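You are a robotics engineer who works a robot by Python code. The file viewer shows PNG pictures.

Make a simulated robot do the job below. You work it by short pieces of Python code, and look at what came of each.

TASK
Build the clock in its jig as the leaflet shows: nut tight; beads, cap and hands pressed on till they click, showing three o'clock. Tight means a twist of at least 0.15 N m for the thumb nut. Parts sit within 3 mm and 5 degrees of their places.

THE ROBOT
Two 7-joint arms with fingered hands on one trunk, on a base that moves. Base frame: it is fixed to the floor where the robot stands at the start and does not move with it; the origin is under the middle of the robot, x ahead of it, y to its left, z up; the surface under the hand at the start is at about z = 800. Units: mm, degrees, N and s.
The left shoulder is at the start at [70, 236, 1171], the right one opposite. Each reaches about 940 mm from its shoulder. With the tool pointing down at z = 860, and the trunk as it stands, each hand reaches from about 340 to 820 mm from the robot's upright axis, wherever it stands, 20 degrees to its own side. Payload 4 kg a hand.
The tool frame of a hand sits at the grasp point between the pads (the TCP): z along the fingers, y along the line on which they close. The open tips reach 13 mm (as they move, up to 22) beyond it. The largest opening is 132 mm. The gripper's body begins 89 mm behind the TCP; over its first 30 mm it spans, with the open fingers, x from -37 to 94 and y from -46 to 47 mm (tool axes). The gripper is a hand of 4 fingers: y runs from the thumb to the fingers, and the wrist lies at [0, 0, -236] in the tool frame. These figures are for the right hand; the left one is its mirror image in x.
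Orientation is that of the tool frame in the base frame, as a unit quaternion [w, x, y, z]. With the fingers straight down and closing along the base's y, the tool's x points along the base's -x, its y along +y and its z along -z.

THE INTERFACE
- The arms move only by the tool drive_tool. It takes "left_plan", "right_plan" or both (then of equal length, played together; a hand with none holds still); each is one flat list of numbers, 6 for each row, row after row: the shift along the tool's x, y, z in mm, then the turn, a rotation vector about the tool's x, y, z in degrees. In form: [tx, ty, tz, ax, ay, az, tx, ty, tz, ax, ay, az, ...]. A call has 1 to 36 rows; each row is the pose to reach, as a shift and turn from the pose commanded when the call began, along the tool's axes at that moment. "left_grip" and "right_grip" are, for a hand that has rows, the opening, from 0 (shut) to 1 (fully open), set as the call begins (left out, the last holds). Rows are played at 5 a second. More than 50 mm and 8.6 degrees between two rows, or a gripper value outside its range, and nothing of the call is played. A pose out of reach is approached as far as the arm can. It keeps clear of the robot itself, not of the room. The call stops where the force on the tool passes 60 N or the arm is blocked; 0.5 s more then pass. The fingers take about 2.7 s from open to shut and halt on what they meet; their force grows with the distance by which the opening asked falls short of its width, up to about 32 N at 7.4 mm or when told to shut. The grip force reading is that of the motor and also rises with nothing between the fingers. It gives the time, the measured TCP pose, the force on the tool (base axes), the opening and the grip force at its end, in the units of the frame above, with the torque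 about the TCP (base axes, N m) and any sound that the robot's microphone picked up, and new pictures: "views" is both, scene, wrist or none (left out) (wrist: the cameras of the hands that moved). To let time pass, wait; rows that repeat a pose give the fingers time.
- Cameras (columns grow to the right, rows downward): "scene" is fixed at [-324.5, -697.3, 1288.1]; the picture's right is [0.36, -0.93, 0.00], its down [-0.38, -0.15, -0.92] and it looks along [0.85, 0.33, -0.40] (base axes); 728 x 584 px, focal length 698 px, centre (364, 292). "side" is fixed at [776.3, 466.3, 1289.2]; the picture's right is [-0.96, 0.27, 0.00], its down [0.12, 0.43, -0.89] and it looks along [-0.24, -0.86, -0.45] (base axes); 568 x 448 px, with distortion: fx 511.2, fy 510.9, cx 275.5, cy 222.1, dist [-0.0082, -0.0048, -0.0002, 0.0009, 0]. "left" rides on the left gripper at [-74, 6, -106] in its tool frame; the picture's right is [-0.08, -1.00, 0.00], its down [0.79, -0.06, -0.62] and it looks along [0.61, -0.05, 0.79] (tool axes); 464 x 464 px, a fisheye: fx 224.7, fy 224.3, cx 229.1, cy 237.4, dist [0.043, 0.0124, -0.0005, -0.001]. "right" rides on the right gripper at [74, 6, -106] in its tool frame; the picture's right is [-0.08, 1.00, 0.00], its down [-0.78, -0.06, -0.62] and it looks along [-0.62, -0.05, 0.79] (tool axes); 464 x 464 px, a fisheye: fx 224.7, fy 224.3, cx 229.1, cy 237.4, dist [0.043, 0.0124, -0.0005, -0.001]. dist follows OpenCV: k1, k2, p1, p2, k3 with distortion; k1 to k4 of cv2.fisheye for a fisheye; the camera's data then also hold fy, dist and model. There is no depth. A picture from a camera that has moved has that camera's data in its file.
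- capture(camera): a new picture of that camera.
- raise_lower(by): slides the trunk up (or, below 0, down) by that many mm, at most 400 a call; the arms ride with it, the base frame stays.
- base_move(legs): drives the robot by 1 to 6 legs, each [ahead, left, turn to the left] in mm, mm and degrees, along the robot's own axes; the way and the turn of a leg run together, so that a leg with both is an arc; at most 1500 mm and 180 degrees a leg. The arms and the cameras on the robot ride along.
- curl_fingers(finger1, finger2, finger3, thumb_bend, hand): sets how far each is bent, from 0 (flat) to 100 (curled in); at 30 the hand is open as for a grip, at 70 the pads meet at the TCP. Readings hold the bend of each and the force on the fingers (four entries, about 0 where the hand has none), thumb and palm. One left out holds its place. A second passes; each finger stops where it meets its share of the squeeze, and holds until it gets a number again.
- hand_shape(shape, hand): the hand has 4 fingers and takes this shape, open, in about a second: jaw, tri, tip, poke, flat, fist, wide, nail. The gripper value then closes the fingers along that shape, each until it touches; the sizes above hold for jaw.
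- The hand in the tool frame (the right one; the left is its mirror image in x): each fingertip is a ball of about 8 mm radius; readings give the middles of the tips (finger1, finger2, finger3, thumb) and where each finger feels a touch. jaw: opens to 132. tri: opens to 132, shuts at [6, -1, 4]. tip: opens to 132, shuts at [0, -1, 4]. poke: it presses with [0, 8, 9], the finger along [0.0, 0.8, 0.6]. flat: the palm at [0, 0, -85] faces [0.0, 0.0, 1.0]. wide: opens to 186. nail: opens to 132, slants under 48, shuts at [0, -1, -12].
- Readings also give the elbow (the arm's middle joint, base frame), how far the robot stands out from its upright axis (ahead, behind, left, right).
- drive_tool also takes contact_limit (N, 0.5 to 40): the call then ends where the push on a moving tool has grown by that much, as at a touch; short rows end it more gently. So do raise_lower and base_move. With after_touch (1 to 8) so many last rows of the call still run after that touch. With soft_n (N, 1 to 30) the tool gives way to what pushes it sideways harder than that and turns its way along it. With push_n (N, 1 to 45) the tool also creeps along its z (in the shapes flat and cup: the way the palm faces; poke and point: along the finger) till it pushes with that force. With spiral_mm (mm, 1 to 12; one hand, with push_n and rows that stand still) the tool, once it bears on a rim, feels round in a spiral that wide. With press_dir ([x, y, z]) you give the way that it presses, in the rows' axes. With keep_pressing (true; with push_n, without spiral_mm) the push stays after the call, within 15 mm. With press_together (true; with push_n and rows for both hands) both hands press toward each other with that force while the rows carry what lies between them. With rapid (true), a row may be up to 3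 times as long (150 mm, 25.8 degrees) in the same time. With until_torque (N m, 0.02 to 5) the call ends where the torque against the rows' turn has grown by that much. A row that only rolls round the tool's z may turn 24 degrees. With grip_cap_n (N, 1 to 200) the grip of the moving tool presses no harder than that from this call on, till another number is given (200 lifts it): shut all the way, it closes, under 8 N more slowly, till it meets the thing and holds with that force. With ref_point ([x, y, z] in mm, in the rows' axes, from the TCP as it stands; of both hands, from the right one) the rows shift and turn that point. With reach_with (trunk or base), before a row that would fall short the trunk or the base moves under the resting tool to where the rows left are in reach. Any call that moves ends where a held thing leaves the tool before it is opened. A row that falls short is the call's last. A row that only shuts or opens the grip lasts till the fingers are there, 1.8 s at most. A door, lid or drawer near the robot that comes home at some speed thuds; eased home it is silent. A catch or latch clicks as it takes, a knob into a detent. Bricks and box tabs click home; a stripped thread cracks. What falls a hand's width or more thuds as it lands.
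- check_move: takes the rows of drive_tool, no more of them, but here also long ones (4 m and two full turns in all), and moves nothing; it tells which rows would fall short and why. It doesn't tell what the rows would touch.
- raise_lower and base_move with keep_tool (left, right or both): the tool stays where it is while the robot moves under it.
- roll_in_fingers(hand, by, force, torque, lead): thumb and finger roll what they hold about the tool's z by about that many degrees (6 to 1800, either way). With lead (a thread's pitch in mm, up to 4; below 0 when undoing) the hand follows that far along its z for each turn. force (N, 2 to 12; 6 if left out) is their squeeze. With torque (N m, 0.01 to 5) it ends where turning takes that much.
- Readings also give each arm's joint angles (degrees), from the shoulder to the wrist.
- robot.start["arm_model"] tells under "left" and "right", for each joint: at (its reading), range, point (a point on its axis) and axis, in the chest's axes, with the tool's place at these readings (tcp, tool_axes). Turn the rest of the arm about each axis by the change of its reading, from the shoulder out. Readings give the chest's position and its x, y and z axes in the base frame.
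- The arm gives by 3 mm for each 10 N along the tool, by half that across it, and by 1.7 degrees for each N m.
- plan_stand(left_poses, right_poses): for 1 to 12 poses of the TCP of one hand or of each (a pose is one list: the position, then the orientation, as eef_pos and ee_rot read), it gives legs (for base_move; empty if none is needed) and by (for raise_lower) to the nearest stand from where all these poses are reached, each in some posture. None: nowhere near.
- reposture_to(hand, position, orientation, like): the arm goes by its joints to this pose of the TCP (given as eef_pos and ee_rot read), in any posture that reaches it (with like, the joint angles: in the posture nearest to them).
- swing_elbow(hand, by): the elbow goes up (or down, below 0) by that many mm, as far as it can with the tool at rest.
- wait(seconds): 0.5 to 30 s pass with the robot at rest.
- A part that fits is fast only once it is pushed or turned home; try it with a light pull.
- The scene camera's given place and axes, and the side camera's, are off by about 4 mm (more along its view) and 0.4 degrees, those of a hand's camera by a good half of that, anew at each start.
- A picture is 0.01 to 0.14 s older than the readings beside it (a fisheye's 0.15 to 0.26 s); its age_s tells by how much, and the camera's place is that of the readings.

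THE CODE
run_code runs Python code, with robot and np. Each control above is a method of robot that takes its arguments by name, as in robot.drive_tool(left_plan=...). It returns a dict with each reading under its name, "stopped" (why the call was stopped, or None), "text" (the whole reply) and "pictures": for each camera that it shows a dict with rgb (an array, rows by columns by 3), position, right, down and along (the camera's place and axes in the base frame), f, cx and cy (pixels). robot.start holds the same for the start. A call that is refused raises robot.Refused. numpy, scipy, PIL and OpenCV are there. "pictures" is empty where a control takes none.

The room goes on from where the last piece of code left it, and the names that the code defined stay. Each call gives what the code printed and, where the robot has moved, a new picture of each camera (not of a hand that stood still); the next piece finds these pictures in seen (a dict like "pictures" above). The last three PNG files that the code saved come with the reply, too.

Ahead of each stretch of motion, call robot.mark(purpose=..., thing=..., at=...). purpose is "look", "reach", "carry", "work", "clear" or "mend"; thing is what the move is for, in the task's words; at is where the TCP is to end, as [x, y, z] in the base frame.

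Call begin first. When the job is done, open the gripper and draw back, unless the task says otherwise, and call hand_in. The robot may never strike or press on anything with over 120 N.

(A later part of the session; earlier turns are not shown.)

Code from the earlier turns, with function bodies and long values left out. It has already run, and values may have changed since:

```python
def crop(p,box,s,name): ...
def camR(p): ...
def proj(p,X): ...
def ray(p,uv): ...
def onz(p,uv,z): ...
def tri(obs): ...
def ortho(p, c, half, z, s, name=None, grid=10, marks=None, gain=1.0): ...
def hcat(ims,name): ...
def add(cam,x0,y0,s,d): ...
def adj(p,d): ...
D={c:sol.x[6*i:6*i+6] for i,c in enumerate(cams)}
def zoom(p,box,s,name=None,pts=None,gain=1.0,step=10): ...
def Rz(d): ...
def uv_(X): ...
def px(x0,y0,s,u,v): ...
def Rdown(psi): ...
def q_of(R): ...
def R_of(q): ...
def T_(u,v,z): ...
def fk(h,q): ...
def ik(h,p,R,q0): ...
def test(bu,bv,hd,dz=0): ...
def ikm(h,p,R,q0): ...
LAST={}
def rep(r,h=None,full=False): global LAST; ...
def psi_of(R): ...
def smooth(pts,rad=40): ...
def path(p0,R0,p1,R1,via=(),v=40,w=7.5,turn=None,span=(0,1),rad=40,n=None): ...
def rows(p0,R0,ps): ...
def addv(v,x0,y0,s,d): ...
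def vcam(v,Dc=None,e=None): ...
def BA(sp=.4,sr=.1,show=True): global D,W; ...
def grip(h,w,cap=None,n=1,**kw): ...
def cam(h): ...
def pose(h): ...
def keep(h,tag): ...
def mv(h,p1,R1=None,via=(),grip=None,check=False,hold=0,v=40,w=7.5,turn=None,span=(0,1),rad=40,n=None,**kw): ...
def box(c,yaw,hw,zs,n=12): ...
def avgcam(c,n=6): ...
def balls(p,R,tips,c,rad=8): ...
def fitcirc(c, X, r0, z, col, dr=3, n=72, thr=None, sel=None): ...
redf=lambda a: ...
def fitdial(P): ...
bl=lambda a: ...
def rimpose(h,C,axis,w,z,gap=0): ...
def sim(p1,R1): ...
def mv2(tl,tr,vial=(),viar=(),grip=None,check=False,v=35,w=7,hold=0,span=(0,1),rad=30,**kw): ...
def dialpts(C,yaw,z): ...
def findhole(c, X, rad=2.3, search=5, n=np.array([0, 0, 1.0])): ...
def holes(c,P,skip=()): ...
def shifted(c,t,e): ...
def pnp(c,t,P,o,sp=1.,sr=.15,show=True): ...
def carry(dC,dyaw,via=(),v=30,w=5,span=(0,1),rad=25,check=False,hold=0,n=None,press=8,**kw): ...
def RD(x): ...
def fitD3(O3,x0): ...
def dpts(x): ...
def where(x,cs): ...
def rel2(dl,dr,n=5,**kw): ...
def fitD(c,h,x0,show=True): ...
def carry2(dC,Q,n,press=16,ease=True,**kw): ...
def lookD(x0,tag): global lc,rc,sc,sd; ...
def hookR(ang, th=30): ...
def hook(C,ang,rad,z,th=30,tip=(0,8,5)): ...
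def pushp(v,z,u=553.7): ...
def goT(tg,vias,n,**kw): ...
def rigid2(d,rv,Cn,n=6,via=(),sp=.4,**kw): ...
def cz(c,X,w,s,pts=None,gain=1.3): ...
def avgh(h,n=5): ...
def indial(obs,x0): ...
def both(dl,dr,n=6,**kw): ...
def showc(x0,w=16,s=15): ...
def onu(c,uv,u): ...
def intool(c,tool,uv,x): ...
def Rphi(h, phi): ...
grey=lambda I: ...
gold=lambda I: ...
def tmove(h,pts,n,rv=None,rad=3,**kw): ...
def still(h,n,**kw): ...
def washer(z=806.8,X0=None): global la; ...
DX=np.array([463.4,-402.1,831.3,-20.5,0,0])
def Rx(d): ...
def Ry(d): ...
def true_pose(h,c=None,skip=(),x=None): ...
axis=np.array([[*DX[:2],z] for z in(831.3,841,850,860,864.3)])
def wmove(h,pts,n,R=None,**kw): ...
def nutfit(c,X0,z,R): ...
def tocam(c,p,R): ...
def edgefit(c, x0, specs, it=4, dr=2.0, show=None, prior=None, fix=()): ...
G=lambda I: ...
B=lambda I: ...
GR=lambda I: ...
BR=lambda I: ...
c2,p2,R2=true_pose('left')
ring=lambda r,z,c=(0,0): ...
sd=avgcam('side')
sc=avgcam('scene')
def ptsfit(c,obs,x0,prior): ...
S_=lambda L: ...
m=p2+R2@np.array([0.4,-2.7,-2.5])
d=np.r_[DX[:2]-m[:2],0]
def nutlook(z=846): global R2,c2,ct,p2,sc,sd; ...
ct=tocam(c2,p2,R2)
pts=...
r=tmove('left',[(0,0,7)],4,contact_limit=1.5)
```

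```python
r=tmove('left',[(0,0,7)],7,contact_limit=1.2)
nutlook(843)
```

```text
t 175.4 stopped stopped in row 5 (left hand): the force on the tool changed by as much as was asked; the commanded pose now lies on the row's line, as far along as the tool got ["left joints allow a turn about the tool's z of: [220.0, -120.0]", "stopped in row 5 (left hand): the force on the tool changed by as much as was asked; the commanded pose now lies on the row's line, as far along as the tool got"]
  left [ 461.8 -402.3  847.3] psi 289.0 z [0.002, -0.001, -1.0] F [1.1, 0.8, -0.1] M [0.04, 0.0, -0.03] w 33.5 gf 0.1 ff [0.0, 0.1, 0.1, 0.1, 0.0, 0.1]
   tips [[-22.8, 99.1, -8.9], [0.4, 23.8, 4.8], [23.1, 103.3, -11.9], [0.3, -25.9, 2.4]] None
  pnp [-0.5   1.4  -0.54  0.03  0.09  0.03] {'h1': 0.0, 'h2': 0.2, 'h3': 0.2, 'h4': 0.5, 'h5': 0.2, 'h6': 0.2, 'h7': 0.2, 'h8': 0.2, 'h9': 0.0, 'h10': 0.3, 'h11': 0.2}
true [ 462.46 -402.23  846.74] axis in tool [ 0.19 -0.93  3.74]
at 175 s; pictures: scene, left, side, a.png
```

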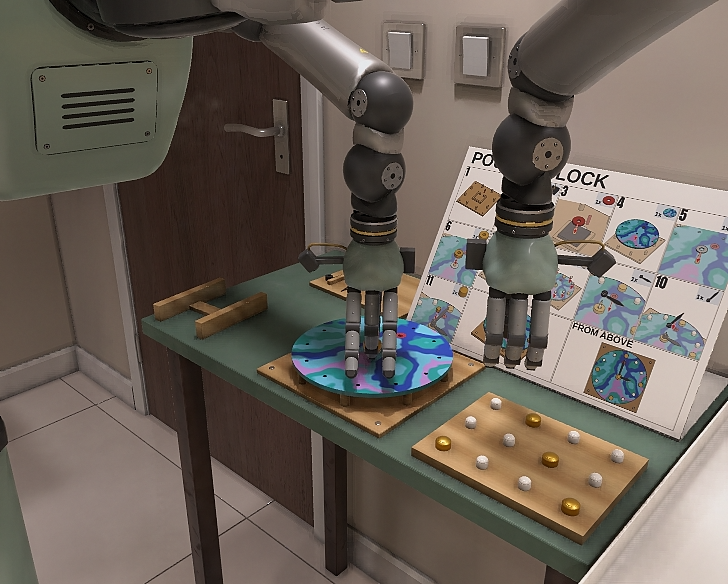

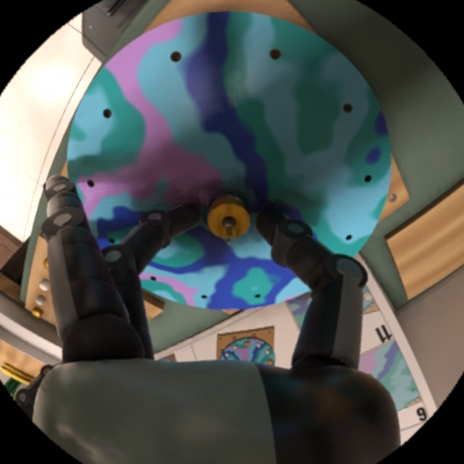

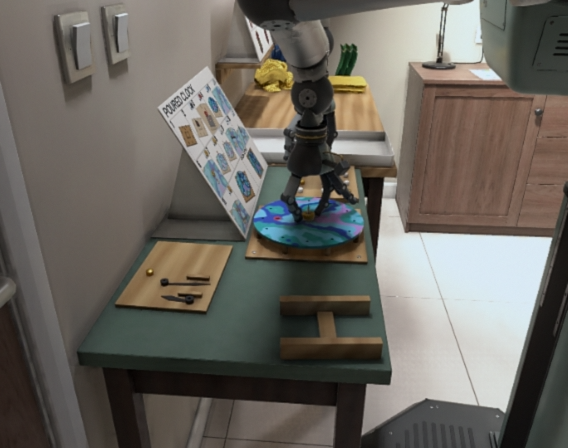

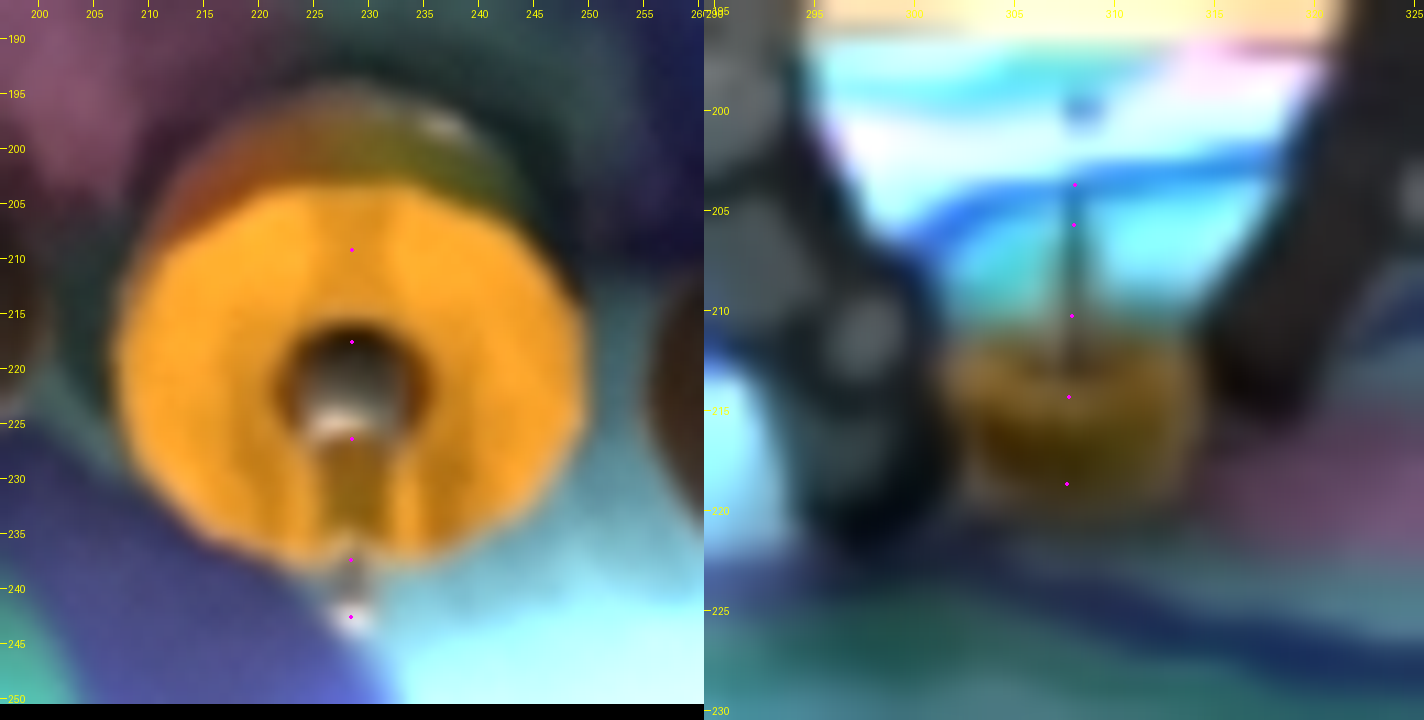

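```python
robot.mark(purpose='work',thing='thumb nut',at=[462.4,-402.2,846.5])
r=rep(robot.roll_in_fingers(hand='left',by=360,force=6,torque=0.2,lead=0.2),'left');print(r['left_fingertips'],r.get('left_touch'))
nutlook(843)
def nuttop(z0):
    best=[]
    for z in np.arange(z0-3,z0+3.01,.25):
        pass
    X,r0,e=fitcirc(c2,DX[:2],12.3,z0,lambda I:I[...,0]-I[...,2]*.5,dr=2.5,sel=lambda d:abs(d@R2[:2,0])>.35)
    o=c2['position'];d=X-o;s=((DX[:2]-o[:2])@d[:2])/(d[:2]@d[:2]);print('nut top',(o+s*d),r0*s,e)
nuttop(843.5)
```

```text
t 199.2 stopped None ['fingers rolled: 360.0', 'strokes: 3']
  left [ 464.  -402.   847.1] psi 109.1 z [0.001, 0.004, -1.0] F [0.6, 0.5, -0.3] M [-0.01, -0.02, -0.03] w 29.4 gf 0.1 ff [0.0, 0.2, 0.0, 0.0, 0.0, 0.0]
[[-23.3, 77.6, 4.7], [0.2, 22.0, 4.5], [23.8, 78.8, 4.6], [1.2, -24.4, 3.4]] None
  pnp [-0.2   0.36  0.86  0.11  0.01  0.97] {'h12': 0.2, 'h1': 0.2, 'h2': 0.1, 'h3': 0.3, 'h4': 0.0, 'h5': 0.1, 'h7': 0.2, 'h8': 0.5, 'h9': 0.1}
true [ 464.1  -402.89  846.64] axis in tool [ 0.97 -0.4   3.64]
nut top [ 463.35 -402.12  843.53] 12.368930919585868 0.15898980553924513
at 199 s; pictures: scene, left, side, a.png
```

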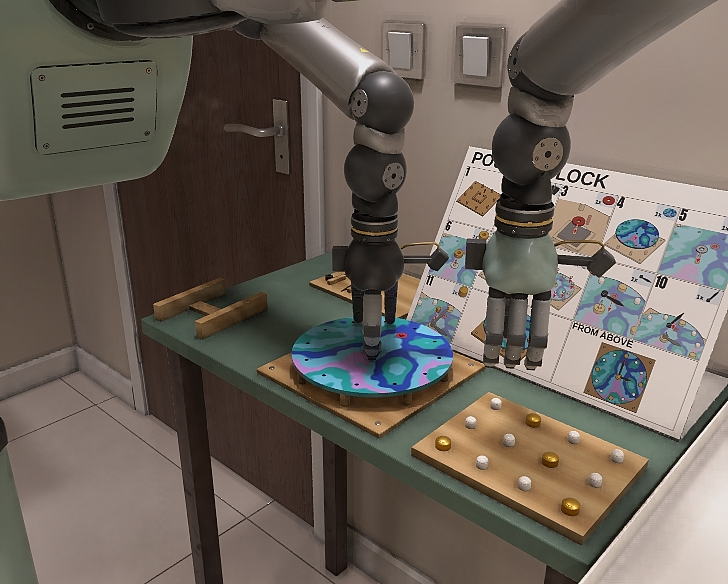

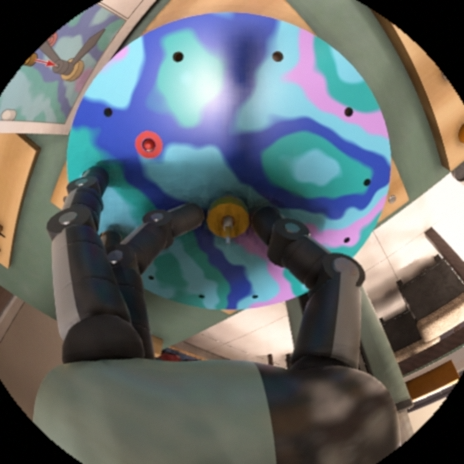

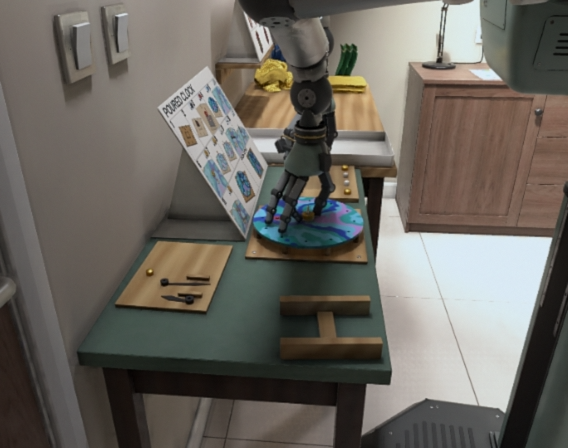

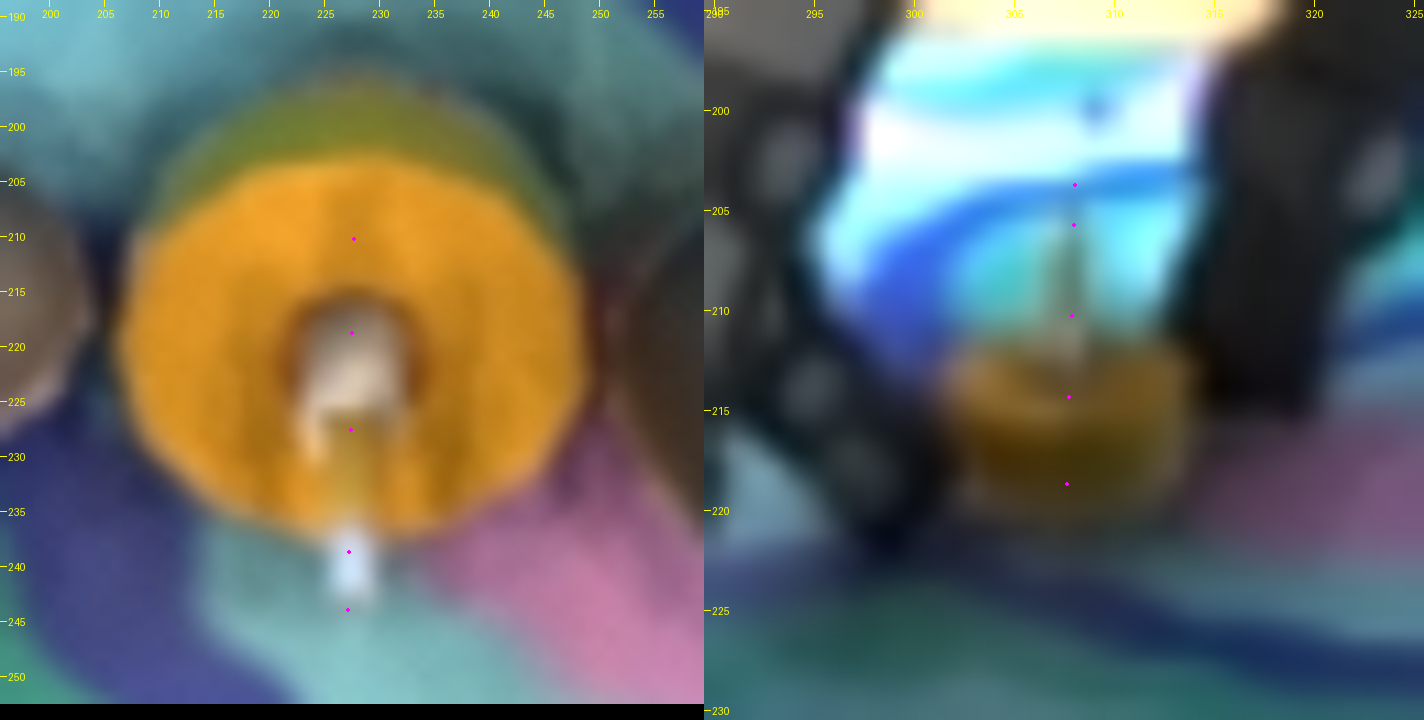

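```python
REF=dict(c=avgh('left',8),sd=avgcam('side',12),sc=avgcam('scene',12),p=p2,R=R2,c2=c2)
print(LAST['left_joint angles'])
def spin(h,ang,dz=0.,step=24,**kw):
    for N in range(2,37):
        w=np.minimum(1,np.minimum((np.arange(N)+1)/1.6,(N-np.arange(N))/2.0))
        if w.sum()*step*.99>=abs(ang):break
    cs=np.cumsum(w)/w.sum();pl=[]
    for f in cs:pl+=[0.,0.,float(dz*f),0.,0.,float(ang*f)]
    g=kw.pop('grip',None)
    if g is not None:kw[h+'_grip']=float(np.clip(g/132,0,1))
    r=rep(robot.drive_tool(**{h+'_plan':pl},**kw),h);print('   q7',r[h+'_joint angles'][-1],r[h+'_fingertips'],r.get(h+'_touch'));return r
robot.mark(purpose='work',thing='thumb nut',at=[463.4,-402.3,846.5])
r=spin('left',-285,grip=33)
r=still('left',1,grip=0,grip_cap_n=10)
nutlook(843)
```

```text
[84.4, -2.0, -112.7, 92.8, -67.9, -6.8, -129.1]
t 202.5 stopped None ["left joints allow a turn about the tool's z of: [250.0, -20.0]"]
  left [ 463.7 -402.1  847.1] psi 34.1 z [-0.001, -0.002, -1.0] F [-0.3, -0.9, 2.3] M [-0.06, -0.02, -0.01] w 34.3 gf 0.0 ff [0.1, 1.9, 0.0, 0.0, 0.0, 0.1]
   q7 153.1 [[-22.6, 103.2, -12.7], [0.1, 24.7, 4.8], [23.4, 102.3, -11.9], [0.4, -26.4, 2.7]] [None, [0.1, 23.9, 13.8], None, None]
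t 203.2 stopped None ["left joints allow a turn about the tool's z of: [250.0, -20.0]"]
  left [ 463.5 -401.9  847. ] psi 34.0 z [-0.002, -0.001, -1.0] F [-0.9, -1.1, 2.0] M [0.01, 0.03, -0.01] w 25.5 gf 0.1 ff [0.1, 1.6, 0.0, 0.1, 1.2, 0.0]
   tips [[-22.6, 103.2, -12.7], [-0.1, 19.7, 5.0], [23.4, 102.3, -11.9], [0.2, -20.6, 3.0]] [None, [0.2, 19.5, 14.1], None, [-0.3, -21.2, 12.2]]
  pnp [-0.34  0.06  0.46  0.05 -0.1  -0.1 ] {'h1': 0.1, 'h2': 0.3, 'h3': 0.0, 'h4': 0.4, 'h5': 0.1, 'h6': 0.1, 'h7': 0.1, 'h9': 0.2, 'h10': 0.1, 'h11': 0.1}
true [ 463.01 -402.89  846.38] axis in tool [ 0.76 -0.44  3.38]
at 203 s; pictures: scene, left, side, a.png
```

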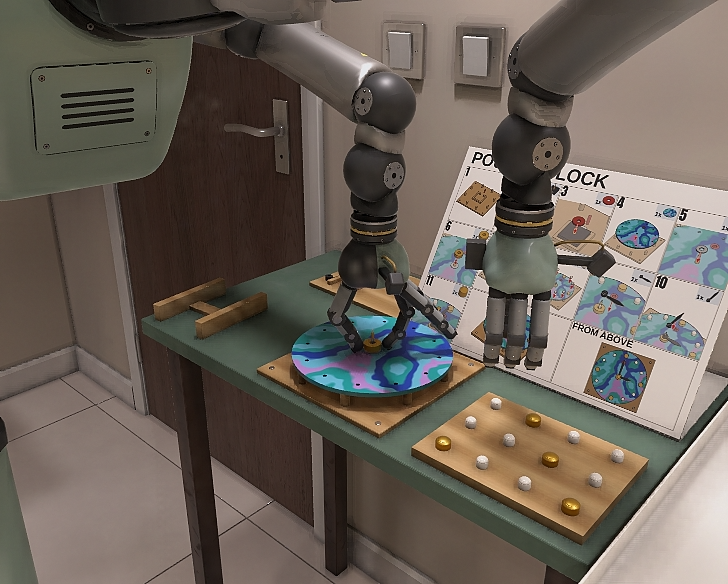

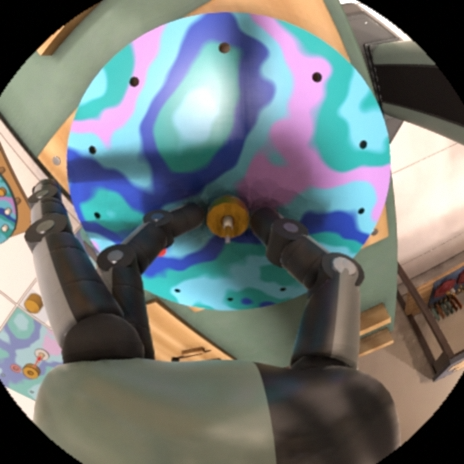

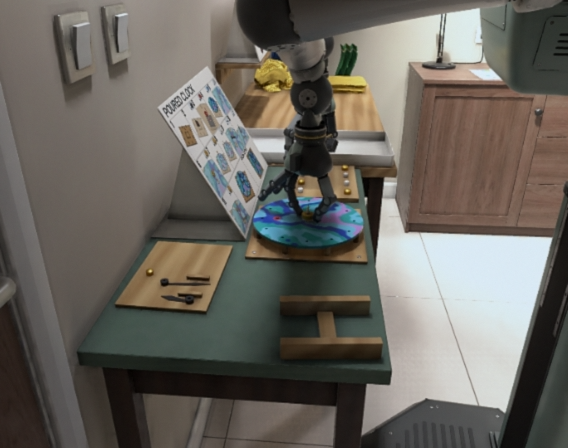

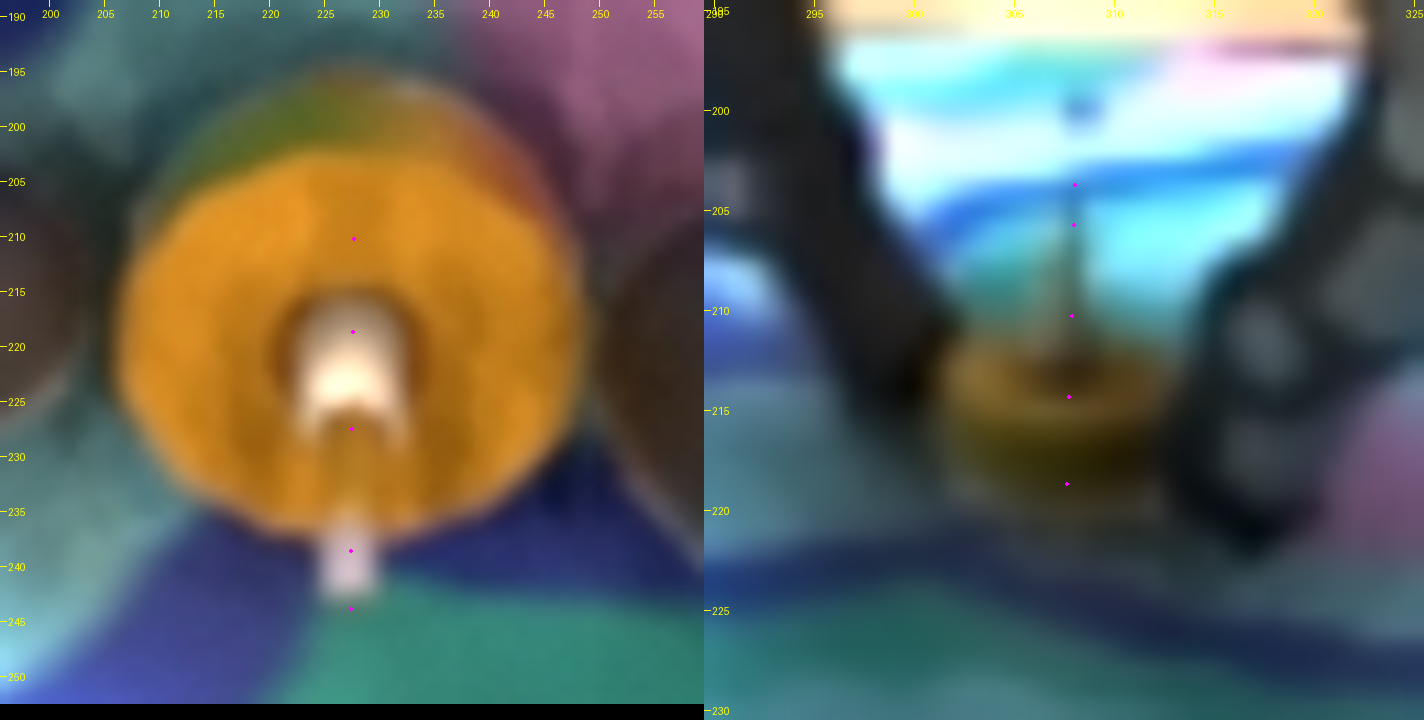

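```python
REF1=dict(c2=c2,sd=avgcam('side',12),sc=avgcam('scene',12));nuttop(843.5)
r=tmove('left',[(0,0,-.7)],4,grip=0)
r=spin('left',310,until_torque=0.2)
nutlook(843);nuttop(843)
sd1=avgcam('side',12);sc1=avgcam('scene',12)
hcat([cz(REF1['sc'],[*DX[:2],843],14,25,gain=1.5),cz(sc1,[*DX[:2],843],14,25,gain=1.5)],'b.png')
hcat([cz(REF['sd'],[*DX[:2],843],12,29,gain=2),cz(sd1,[*DX[:2],843],12,29,gain=2)],'c.png')
```

```text
nut top [ 463.44 -402.15  843.33] 12.40834961852905 0.08690149074293974
t 204.5 stopped None ["left joints allow a turn about the tool's z of: [250.0, -20.0]"]
  left [ 463.  -401.4  846.6] psi 34.0 z [-0.002, -0.001, -1.0] F [0.0, -0.3, -2.0] M [-0.01, 0.0, 0.0] w 21.1 gf 9.8 ff [0.0, 8.2, 0.1, 0.0, 8.1, 0.0]
   tips [[-22.5, 89.2, -0.7], [-0.6, 17.2, 4.8], [23.6, 86.8, -0.7], [0.0, -19.6, 2.5]] [None, [1.3, 12.4, 5.7], None, [-0.9, -12.1, 3.3]]
t 207.7 stopped None ["left joints allow a turn about the tool's z of: [40.0, -330.0]"]
  left [ 463.5 -401.6  846.8] psi 83.7 z [0.003, 0.003, -1.0] F [0.0, -0.1, -3.0] M [-0.02, 0.0, 0.05] w 20.1 gf 10.2 ff [0.1, 8.1, 0.0, 0.0, 9.2, 0.1]
   q7 -144.7 [[-22.8, 87.1, -0.4], [-0.6, 17.2, 4.8], [22.4, 82.7, 2.5], [0.0, -19.6, 2.5]] [None, [-0.1, 11.3, 4.6], None, [-0.7, -13.0, 4.3]]
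Traceback (most recent call last):
  File "code98", line 11, in true_pose
    c2,e=pnp(c,p,P,o,sp=1.5);return c2,p+e[:3],Rot.from_rotvec(np.radians(e[3:])).as_matrix()@R
         ~~~^^^^^^^^^^^^^^^^
  File "code45", line 33, in pnp
    s=least_squares(lambda e:np.r_[((proj(shifted(c,t,e),X)-u)/.3).ravel(),e[:3]/sp,e[3:]/sr],np.zeros(6),loss='soft_l1')
  File "code45", line 33, in <lambda>
    s=least_squares(lambda e:np.r_[((proj(shifted(c,t,e),X)-u)/.3).ravel(),e[:3]/sp,e[3:]/sr],np.zeros(6),loss='soft_l1')
                                     ~~~~^^^^^^^^^^^^^^^^^^
  File "code2", line 9, in proj
    X=np.atleast_2d(np.array(X,float)); c=(X-p['position'])@camR(p).T
                                           ~^~~~~~~~~~~~~~
ValueError: operands could not be broadcast together with shapes (1,0) (3,)
at 208 s; pictures: scene, left, side
```

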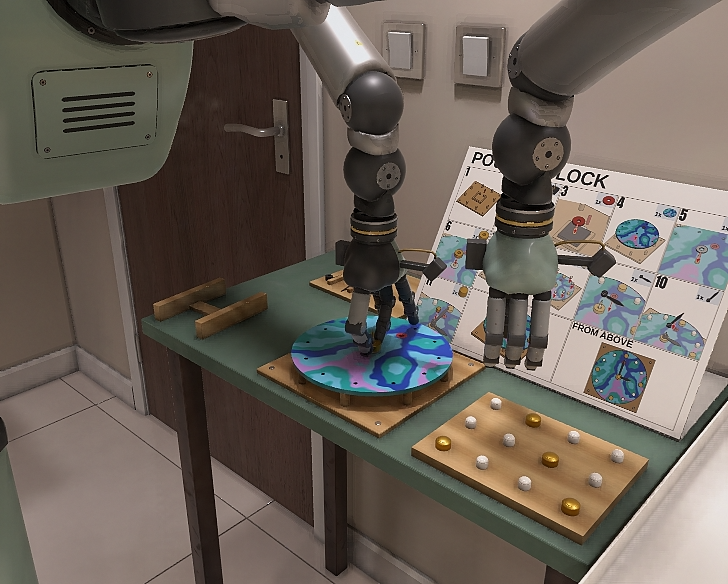

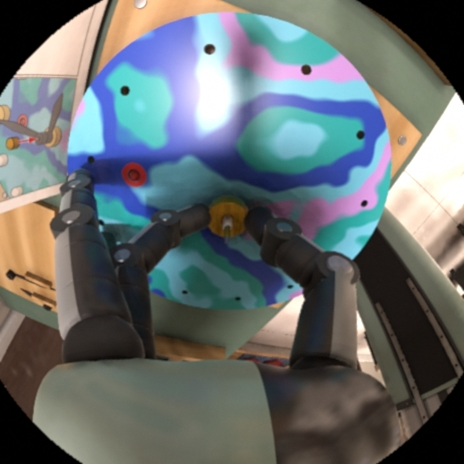

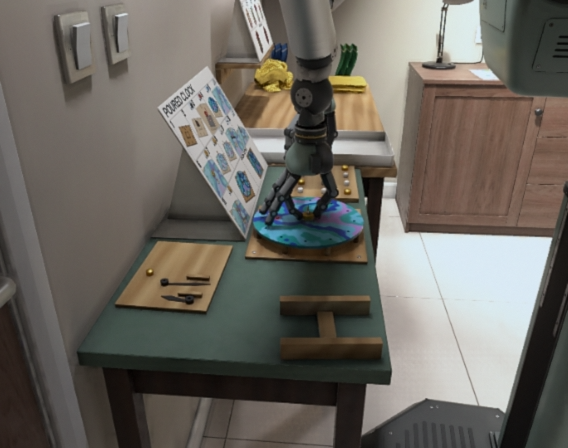

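```python
pp=robot.capture(camera='left')['pictures']['left'];print(pp.get('age_s'),pose('left'),psi_of(pose('left')[1]))
c=adj(pp,D['left'])
zoom(c,(0,0,464,464),2,'a.png',pts=np.array(list(dpts(DX).values())),step=50)
sd1=avgcam('side',12);sc1=avgcam('scene',12)
hcat([cz(REF1['sc'],[*DX[:2],843],14,25,gain=1.5),cz(sc1,[*DX[:2],843],14,25,gain=1.5)],'b.png')
hcat([cz(REF['sd'],[*DX[:2],843],12,29,gain=2),cz(sd1,[*DX[:2],843],12,29,gain=2)],'c.png')
```

```text
0.188 (array([ 464.1 , -402.64,  847.9 ]), array([[ 0.11,  0.99,  0.  ],
       [ 0.99, -0.11,  0.  ],
       [ 0.  ,  0.  , -1.  ]])) 83.71247268569826
at 208 s; pictures: a.png, b.png, c.png
```

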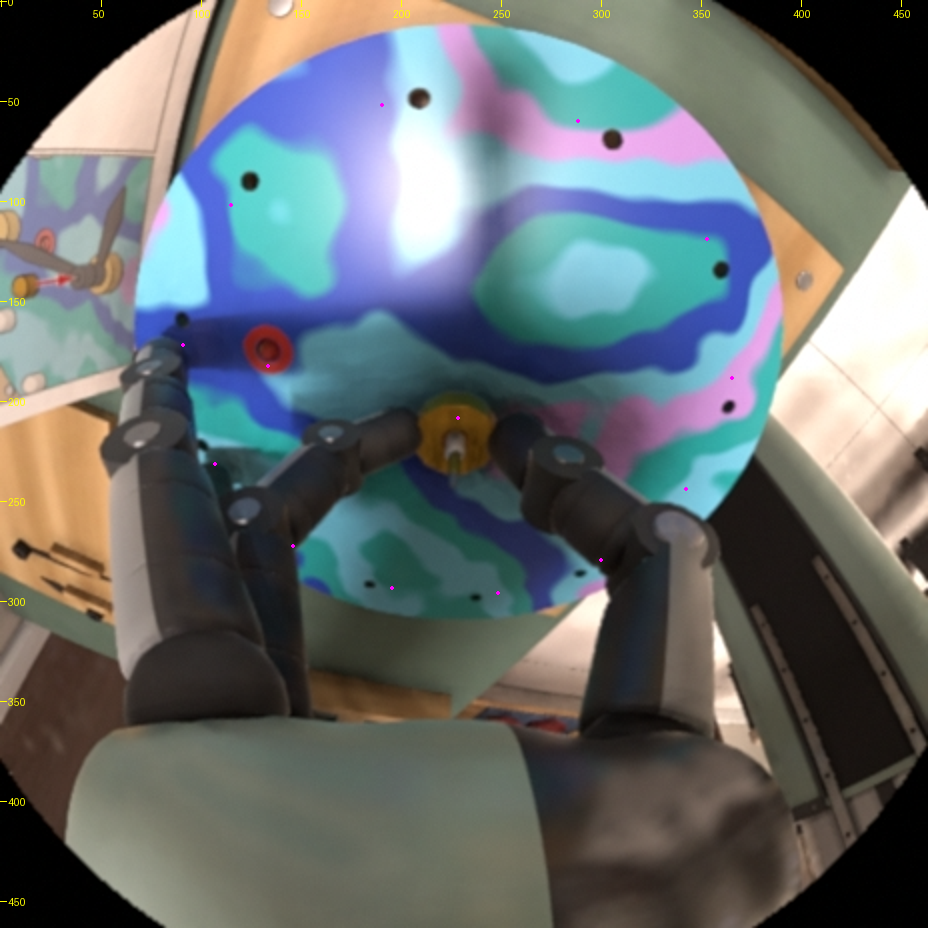

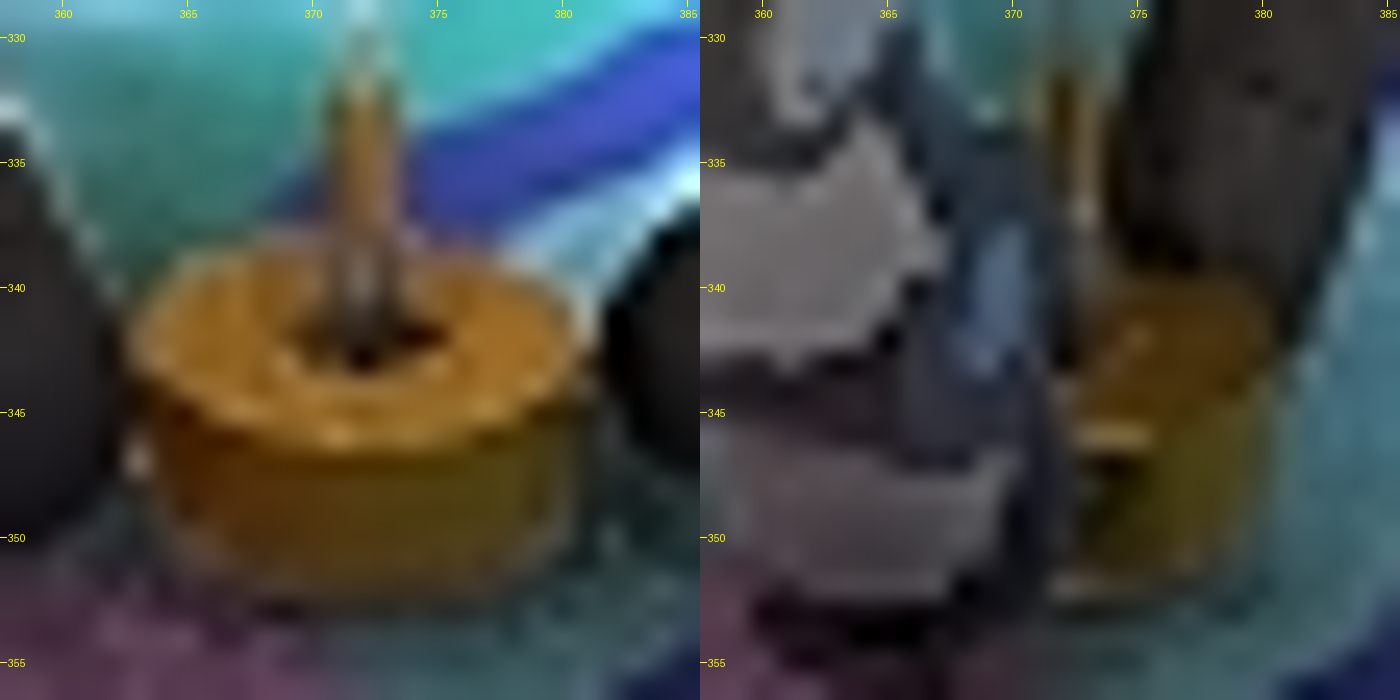

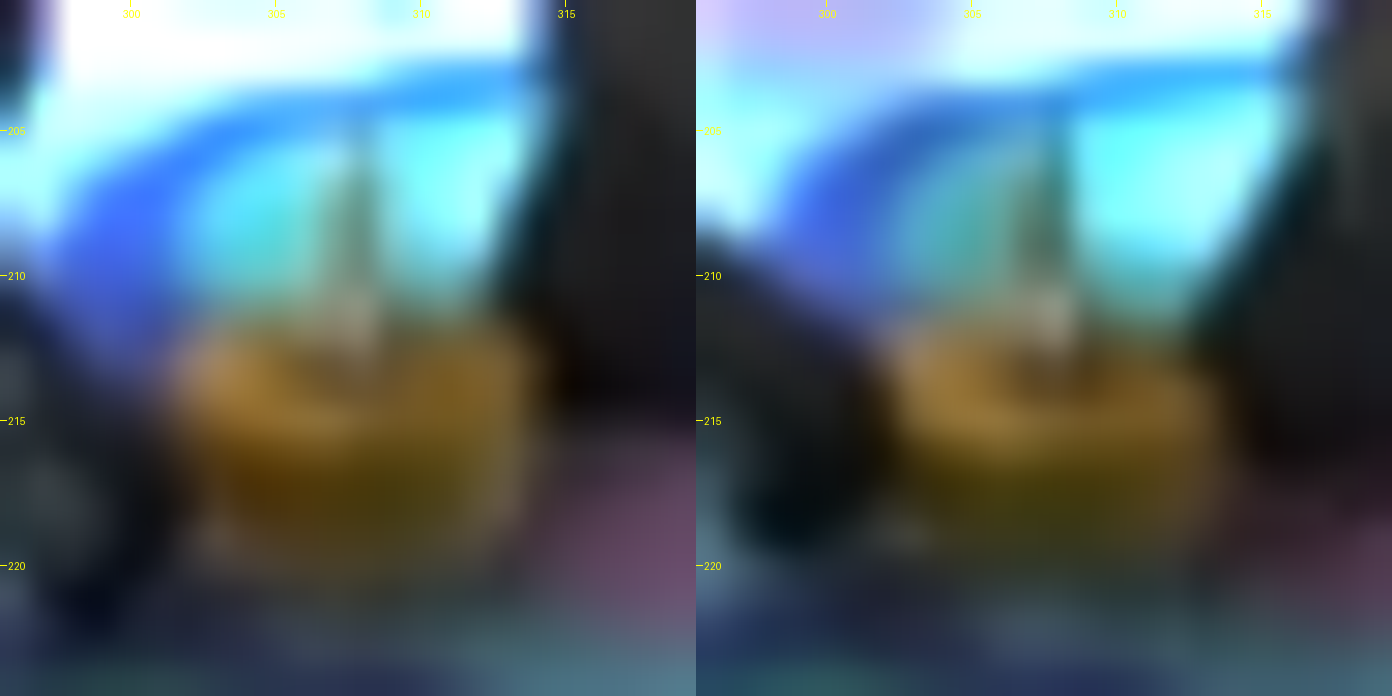

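```python
def spin(h,ang,dz=0.,step=24,pre=0,post=0,**kw):
    for N in range(2,37):
        w=np.minimum(1,np.minimum((np.arange(N)+1)/1.6,(N-np.arange(N))/2.0))
        if w.sum()*step*.99>=abs(ang):break
    cs=np.r_[np.zeros(pre),np.cumsum(w)/w.sum(),np.ones(post)];pl=[]
    for f in cs:pl+=[0.,0.,float(dz*f),0.,0.,float(ang*f)]
    g=kw.pop('grip',None)
    if g is not None:kw[h+'_grip']=float(np.clip(g/132,0,1))
    r=rep(robot.drive_tool(**{h+'_plan':pl},**kw),h);print('   q7',r[h+'_joint angles'][-1],r[h+'_fingertips'],r.get(h+'_touch'));return r
for k in range(2):
    r=spin('left',-295,pre=1,grip=31)
    r=spin('left',295,pre=3,post=1,grip=0,until_torque=0.12)
    if r['stopped']:break
try:
    nutlook(843);nuttop(842)
except Exception as e:print(e)
```

```text
t 212.1 stopped None ["left joints allow a turn about the tool's z of: [240.0, -30.0]"]
  left [ 463.4 -401.7  846.9] psi 19.2 z [-0.001, 0.004, -1.0] F [-0.1, -1.3, -0.5] M [0.04, -0.01, -0.01] w 30.8 gf 0.1 ff [0.0, 0.0, 0.1, 0.0, 0.1, 0.0]
   q7 139.4 [[-22.9, 101.2, -12.4], [-0.6, 22.9, 5.1], [22.7, 101.8, -11.9], [0.6, -24.6, 2.6]] None
t 216.8 stopped None ["left joints allow a turn about the tool's z of: [40.0, -330.0]"]
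  left [ 463.4 -401.7  846.3] psi 84.0 z [0.0, 0.006, -1.0] F [0.4, -0.4, 0.2] M [0.0, 0.02, 0.01] w 20.6 gf 9.9 ff [0.0, 9.3, 0.0, 0.0, 8.2, 0.0]
   q7 -144.8 [[-22.9, 80.3, 2.8], [0.0, 17.6, 5.5], [21.8, 84.8, 2.1], [0.3, -19.1, 3.5]] [None, [-1.6, 12.1, 6.0], None, [0.7, -11.7, 3.2]]
t 221.1 stopped None ["left joints allow a turn about the tool's z of: [240.0, -30.0]"]
  left [ 463.7 -401.6  847.9] psi 19.0 z [-0.001, 0.004, -1.0] F [1.3, 0.0, -0.7] M [-0.01, -0.01, -0.03] w 30.7 gf 0.1 ff [0.1, 0.0, 0.0, 0.0, 0.0, 0.0]
   q7 138.7 [[-23.1, 101.2, -10.0], [-0.8, 23.3, 5.2], [23.0, 102.7, -11.6], [0.2, -25.7, 2.5]] None
t 225.5 stopped None ["left joints allow a turn about the tool's z of: [40.0, -330.0]"]
  left [ 464.5 -401.7  846.9] psi 84.0 z [0.0, 0.0, -1.0] F [0.4, 0.4, -0.4] M [0.0, 0.01, 0.05] w 20.3 gf 10.1 ff [0.1, 7.4, 0.0, 0.0, 7.6, 0.1]
   q7 -144.7 [[-22.3, 79.4, 4.3], [1.1, 16.7, 4.9], [22.8, 84.1, 1.5], [0.4, -19.0, 2.9]] [None, [-0.6, 10.9, 5.1], None, [-0.6, -11.5, 5.3]]
  pnp [ 4.84  4.03  0.69 -0.   -0.01  0.03] {'h1': 0.0}
true [ 469.21 -398.42  848.88] axis in tool [-4.28 -5.41  5.86]
nut top [ 468.23 -402.27  849.32] 11.613132734701477 0.1638956945429717
at 225 s; pictures: scene, side, a.png
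```

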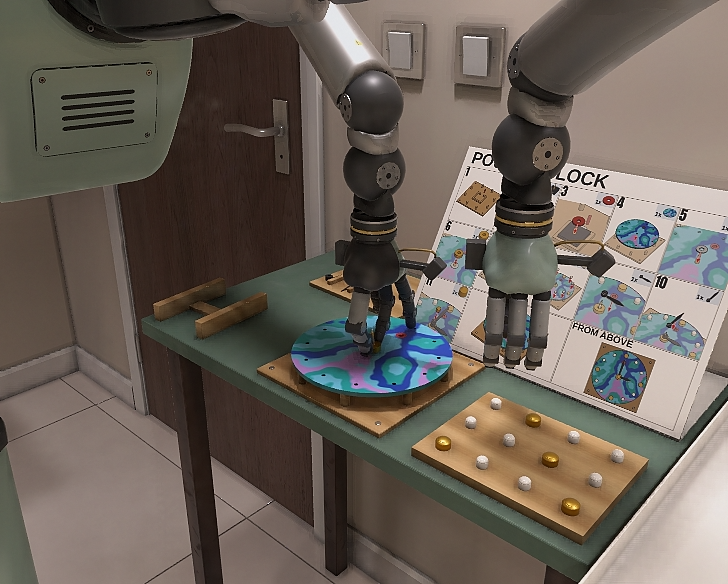

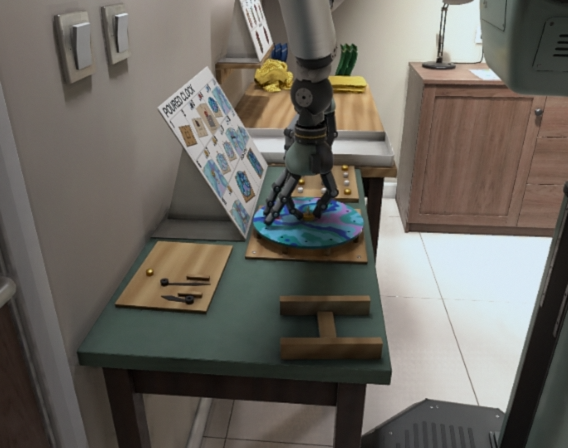

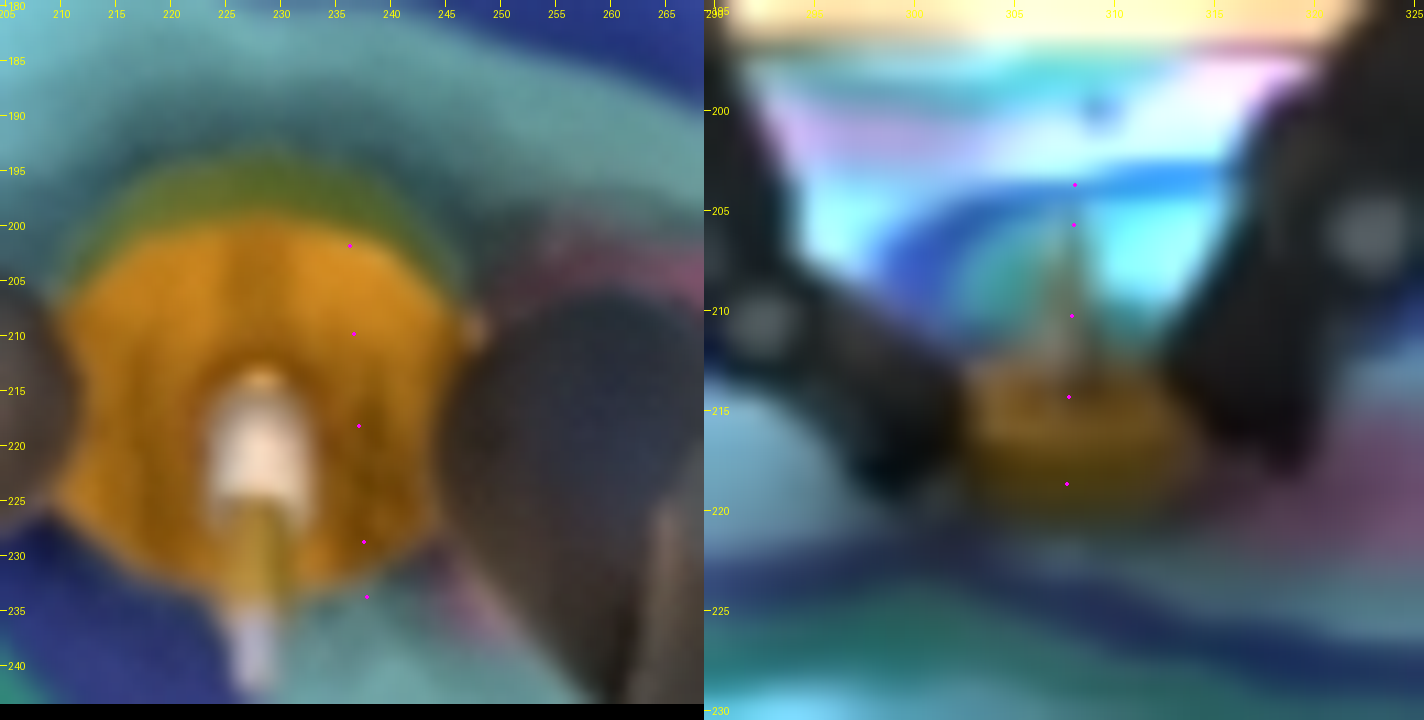

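```python
for k in range(2):
    r=spin('left',-295,pre=1,grip=31)
    r=spin('left',295,pre=3,post=1,grip=0,until_torque=0.12)
    if r['stopped']:break
la=avgh('left');sd=avgcam('side');sc=avgcam('scene')
hcat([zoom(la,(196,186,260,250),11,gain=2.2,step=5),cz(sd,[*DX[:2],843],18,20,pts=axis,gain=1.8)],'a.png')
```

```text
t 229.7 stopped None ["left joints allow a turn about the tool's z of: [250.0, -30.0]"]
  left [ 464.4 -402.   846.6] psi 18.9 z [-0.001, 0.008, -1.0] F [0.2, 1.5, 0.2] M [-0.03, -0.01, 0.02] w 31.0 gf 0.1 ff [0.0, 0.1, 0.1, 0.0, 0.0, 0.0]
   q7 138.5 [[-22.6, 101.8, -12.0], [-1.1, 22.9, 5.4], [23.6, 101.5, -11.5], [0.1, -25.1, 3.5]] None
t 234.2 stopped None ["left joints allow a turn about the tool's z of: [40.0, -330.0]"]
  left [ 464.6 -400.4  849.7] psi 84.0 z [0.006, 0.003, -1.0] F [1.1, 1.8, 9.0] M [0.01, 0.0, 0.04] w 20.2 gf 4.8 ff [0.0, 7.6, 0.1, 0.1, 6.0, 0.0]
   q7 -145.5 [[-22.6, 91.8, -3.3], [-0.4, 15.4, 3.3], [23.0, 90.2, -1.8], [-0.4, -17.9, 2.3]] [None, [-0.8, 11.3, 8.3], None, [-0.2, -13.1, 7.5]]
t 239.0 stopped None ["left joints allow a turn about the tool's z of: [250.0, -40.0]"]
  left [ 463.7 -402.2  847.9] psi 19.1 z [-0.001, 0.008, -1.0] F [-0.1, 0.1, 0.0] M [-0.02, -0.04, -0.01] w 30.4 gf 0.1 ff [0.1, 0.0, 0.0, 0.0, 0.0, 0.1]
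   q7 138.5 [[-23.1, 99.4, -8.8], [0.3, 22.9, 5.1], [23.4, 101.1, -9.8], [0.5, -25.4, 4.0]] None
t 242.8 stopped stopped in row 12 (left hand): the torque grew by the amount asked; the commanded pose is now the measured one ["left joints allow a turn about the tool's z of: [120.0, -210.0]", 'stopped in row 12 (left hand): the torque grew by the amount asked; the commanded pose is now the measured one']
  left [ 458.4 -402.3  853.2] psi 198.8 z [-0.013, 0.004, -1.0] F [-3.0, 0.7, 2.1] M [0.01, 0.06, -0.02] w 15.9 gf 9.5 ff [0.1, 6.4, 0.0, 0.0, 6.0, 0.0]
   q7 -31.7 [[-23.2, 78.3, 4.0], [0.5, 12.3, 4.7], [23.3, 76.8, 3.2], [0.5, -12.9, 1.3]] [None, [-2.8, 10.4, 12.2], None, [-3.2, -13.2, 11.1]]
at 243 s; pictures: scene, left, side, a.png
```

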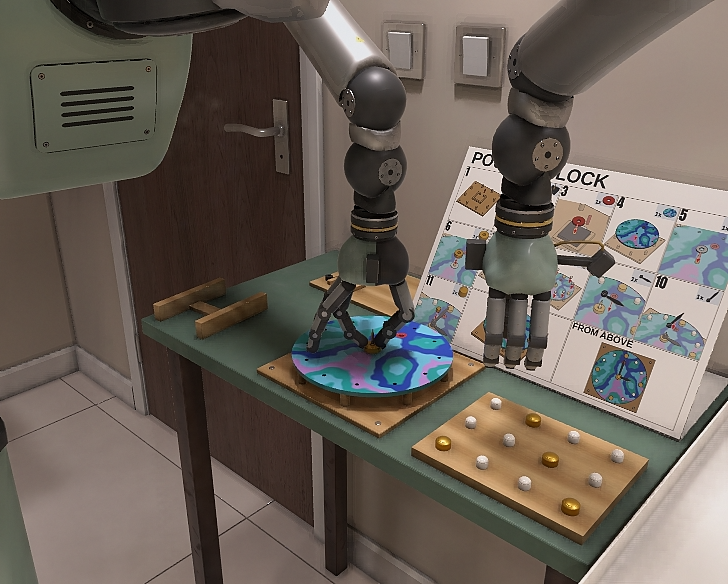

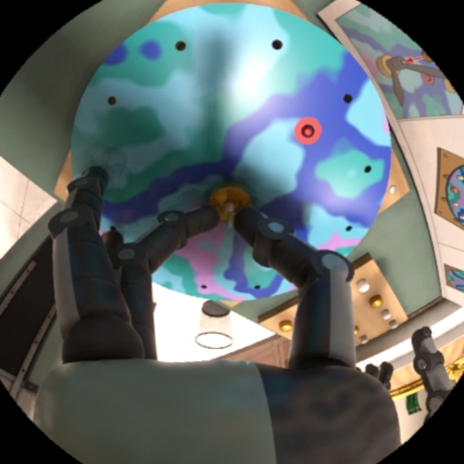

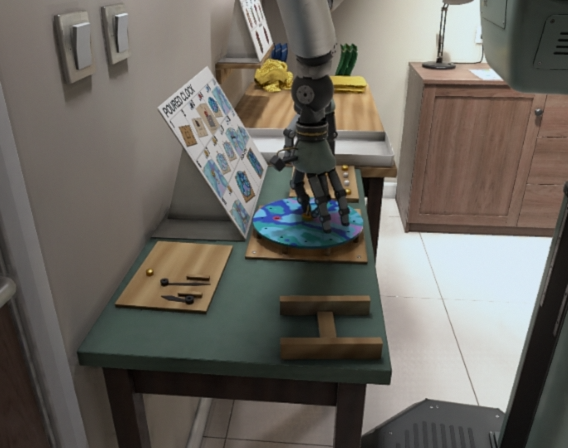

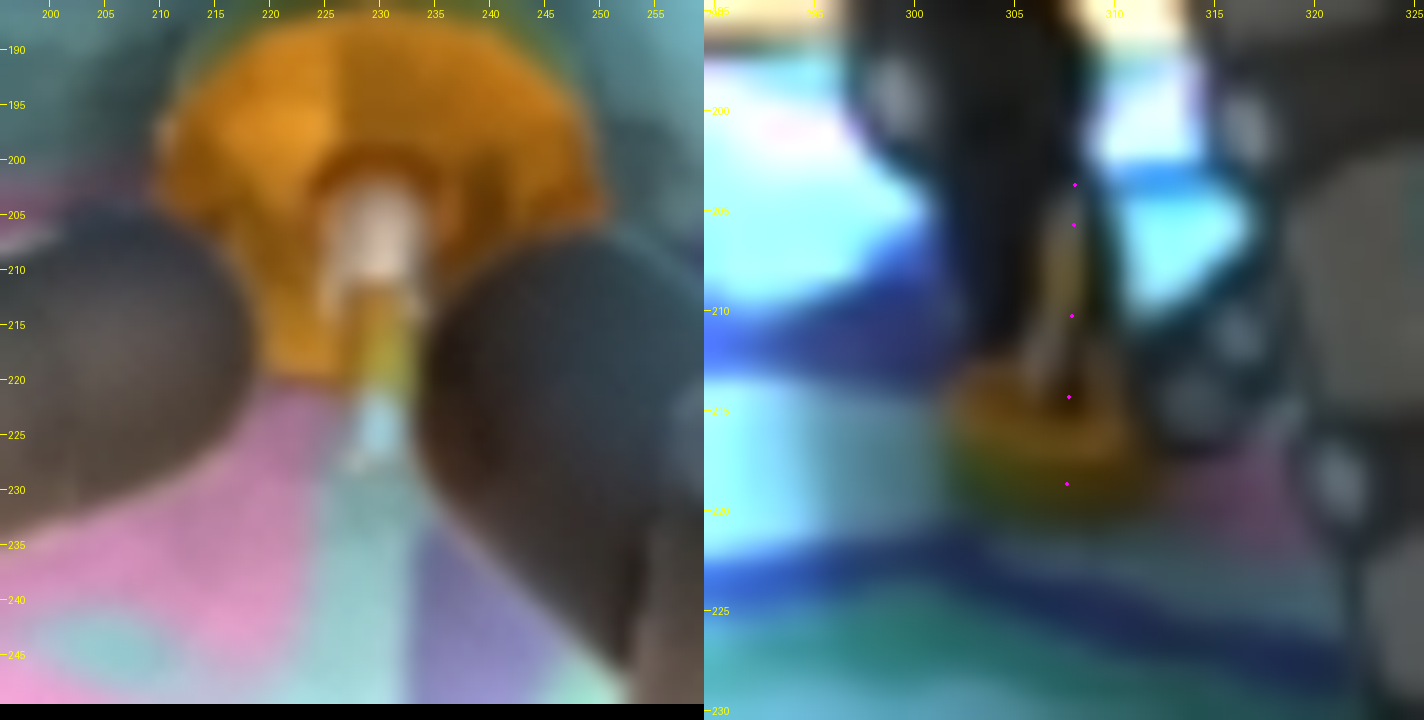

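```python
c2,p2,R2=true_pose('left');print(p2,R2[:,2])
robot.mark(purpose='mend',thing='thumb nut',at=[463.3,-402.2,847.5])
p,R=p2,R2
R1=Rdown(psi_of(R)+40);tg=np.r_[DX[:2],848.]-R1@np.array([0.5,-.7,0])
ps=[(p+[0,0,1.],R)]*2+path(p+[0,0,1.],R,tg,R1,[np.r_[tg[:2],p[2]+1]],rad=2,n=8,span=(0,.8))+[(tg,R1)]*2
r=rep(robot.drive_tool(left_plan=rows(p,R,ps),left_grip=32/132),'left');print(r['left_joint angles'],r['left_fingertips'],r.get('left_touch'))
nutlook(841);nuttop(841.5)
pts=np.r_[ring(12.3,840.8,DX[:2]),ring(12.3,832.8,DX[:2]),ring(11.5,831.3,DX[:2])]
hcat([cz(REF1['sc'],[*DX[:2],841],14,25,gain=1.5,pts=pts),cz(sc,[*DX[:2],841],14,25,gain=1.5,pts=pts)],'b.png')
```

```text
pnp [-0.48  1.42 -0.02 -0.    0.03  0.74] {'h12': 0.1, 'h1': 0.1, 'h2': 0.1, 'h4': 0.2, 'h5': 0.3, 'h9': 0.2, 'h10': 0.3, 'h11': 0.1}
[ 458.04 -402.97  852.22] [-0.01  0.01 -1.  ]
t 245.3 stopped None ["left joints allow a turn about the tool's z of: [160.0, -180.0]"]
  left [ 463.3 -400.7  848.1] psi 238.7 z [0.001, -0.002, -1.0] F [0.1, -0.5, 0.4] M [0.02, -0.01, -0.01] w 31.3 gf 0.1 ff [0.0, 0.0, 0.0, 0.0, 0.0, 0.0]
[89.8, -4.4, -119.8, 94.5, -60.2, -2.7, 4.2] [[-23.7, 103.3, -12.5], [0.6, 24.5, 4.6], [23.4, 101.6, -12.2], [0.7, -25.6, 3.6]] None
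  pnp [-1.47  1.48  0.22  0.01  0.01  0.93] {'h12': 0.1, 'h2': 0.1, 'h3': 0.1, 'h4': 0.4, 'h6': 0.1, 'h7': 0.3, 'h8': 0.1, 'h9': 0.8, 'h10': 0.2, 'h11': 0.2}
true [ 463.01 -401.04  847.37] axis in tool [ 0.71 -0.87  6.37]
nut top [ 463.23 -402.02  841.01] 12.193350622073925 0.08933268438468467
at 245 s; pictures: scene, left, side, a.png, b.png
```

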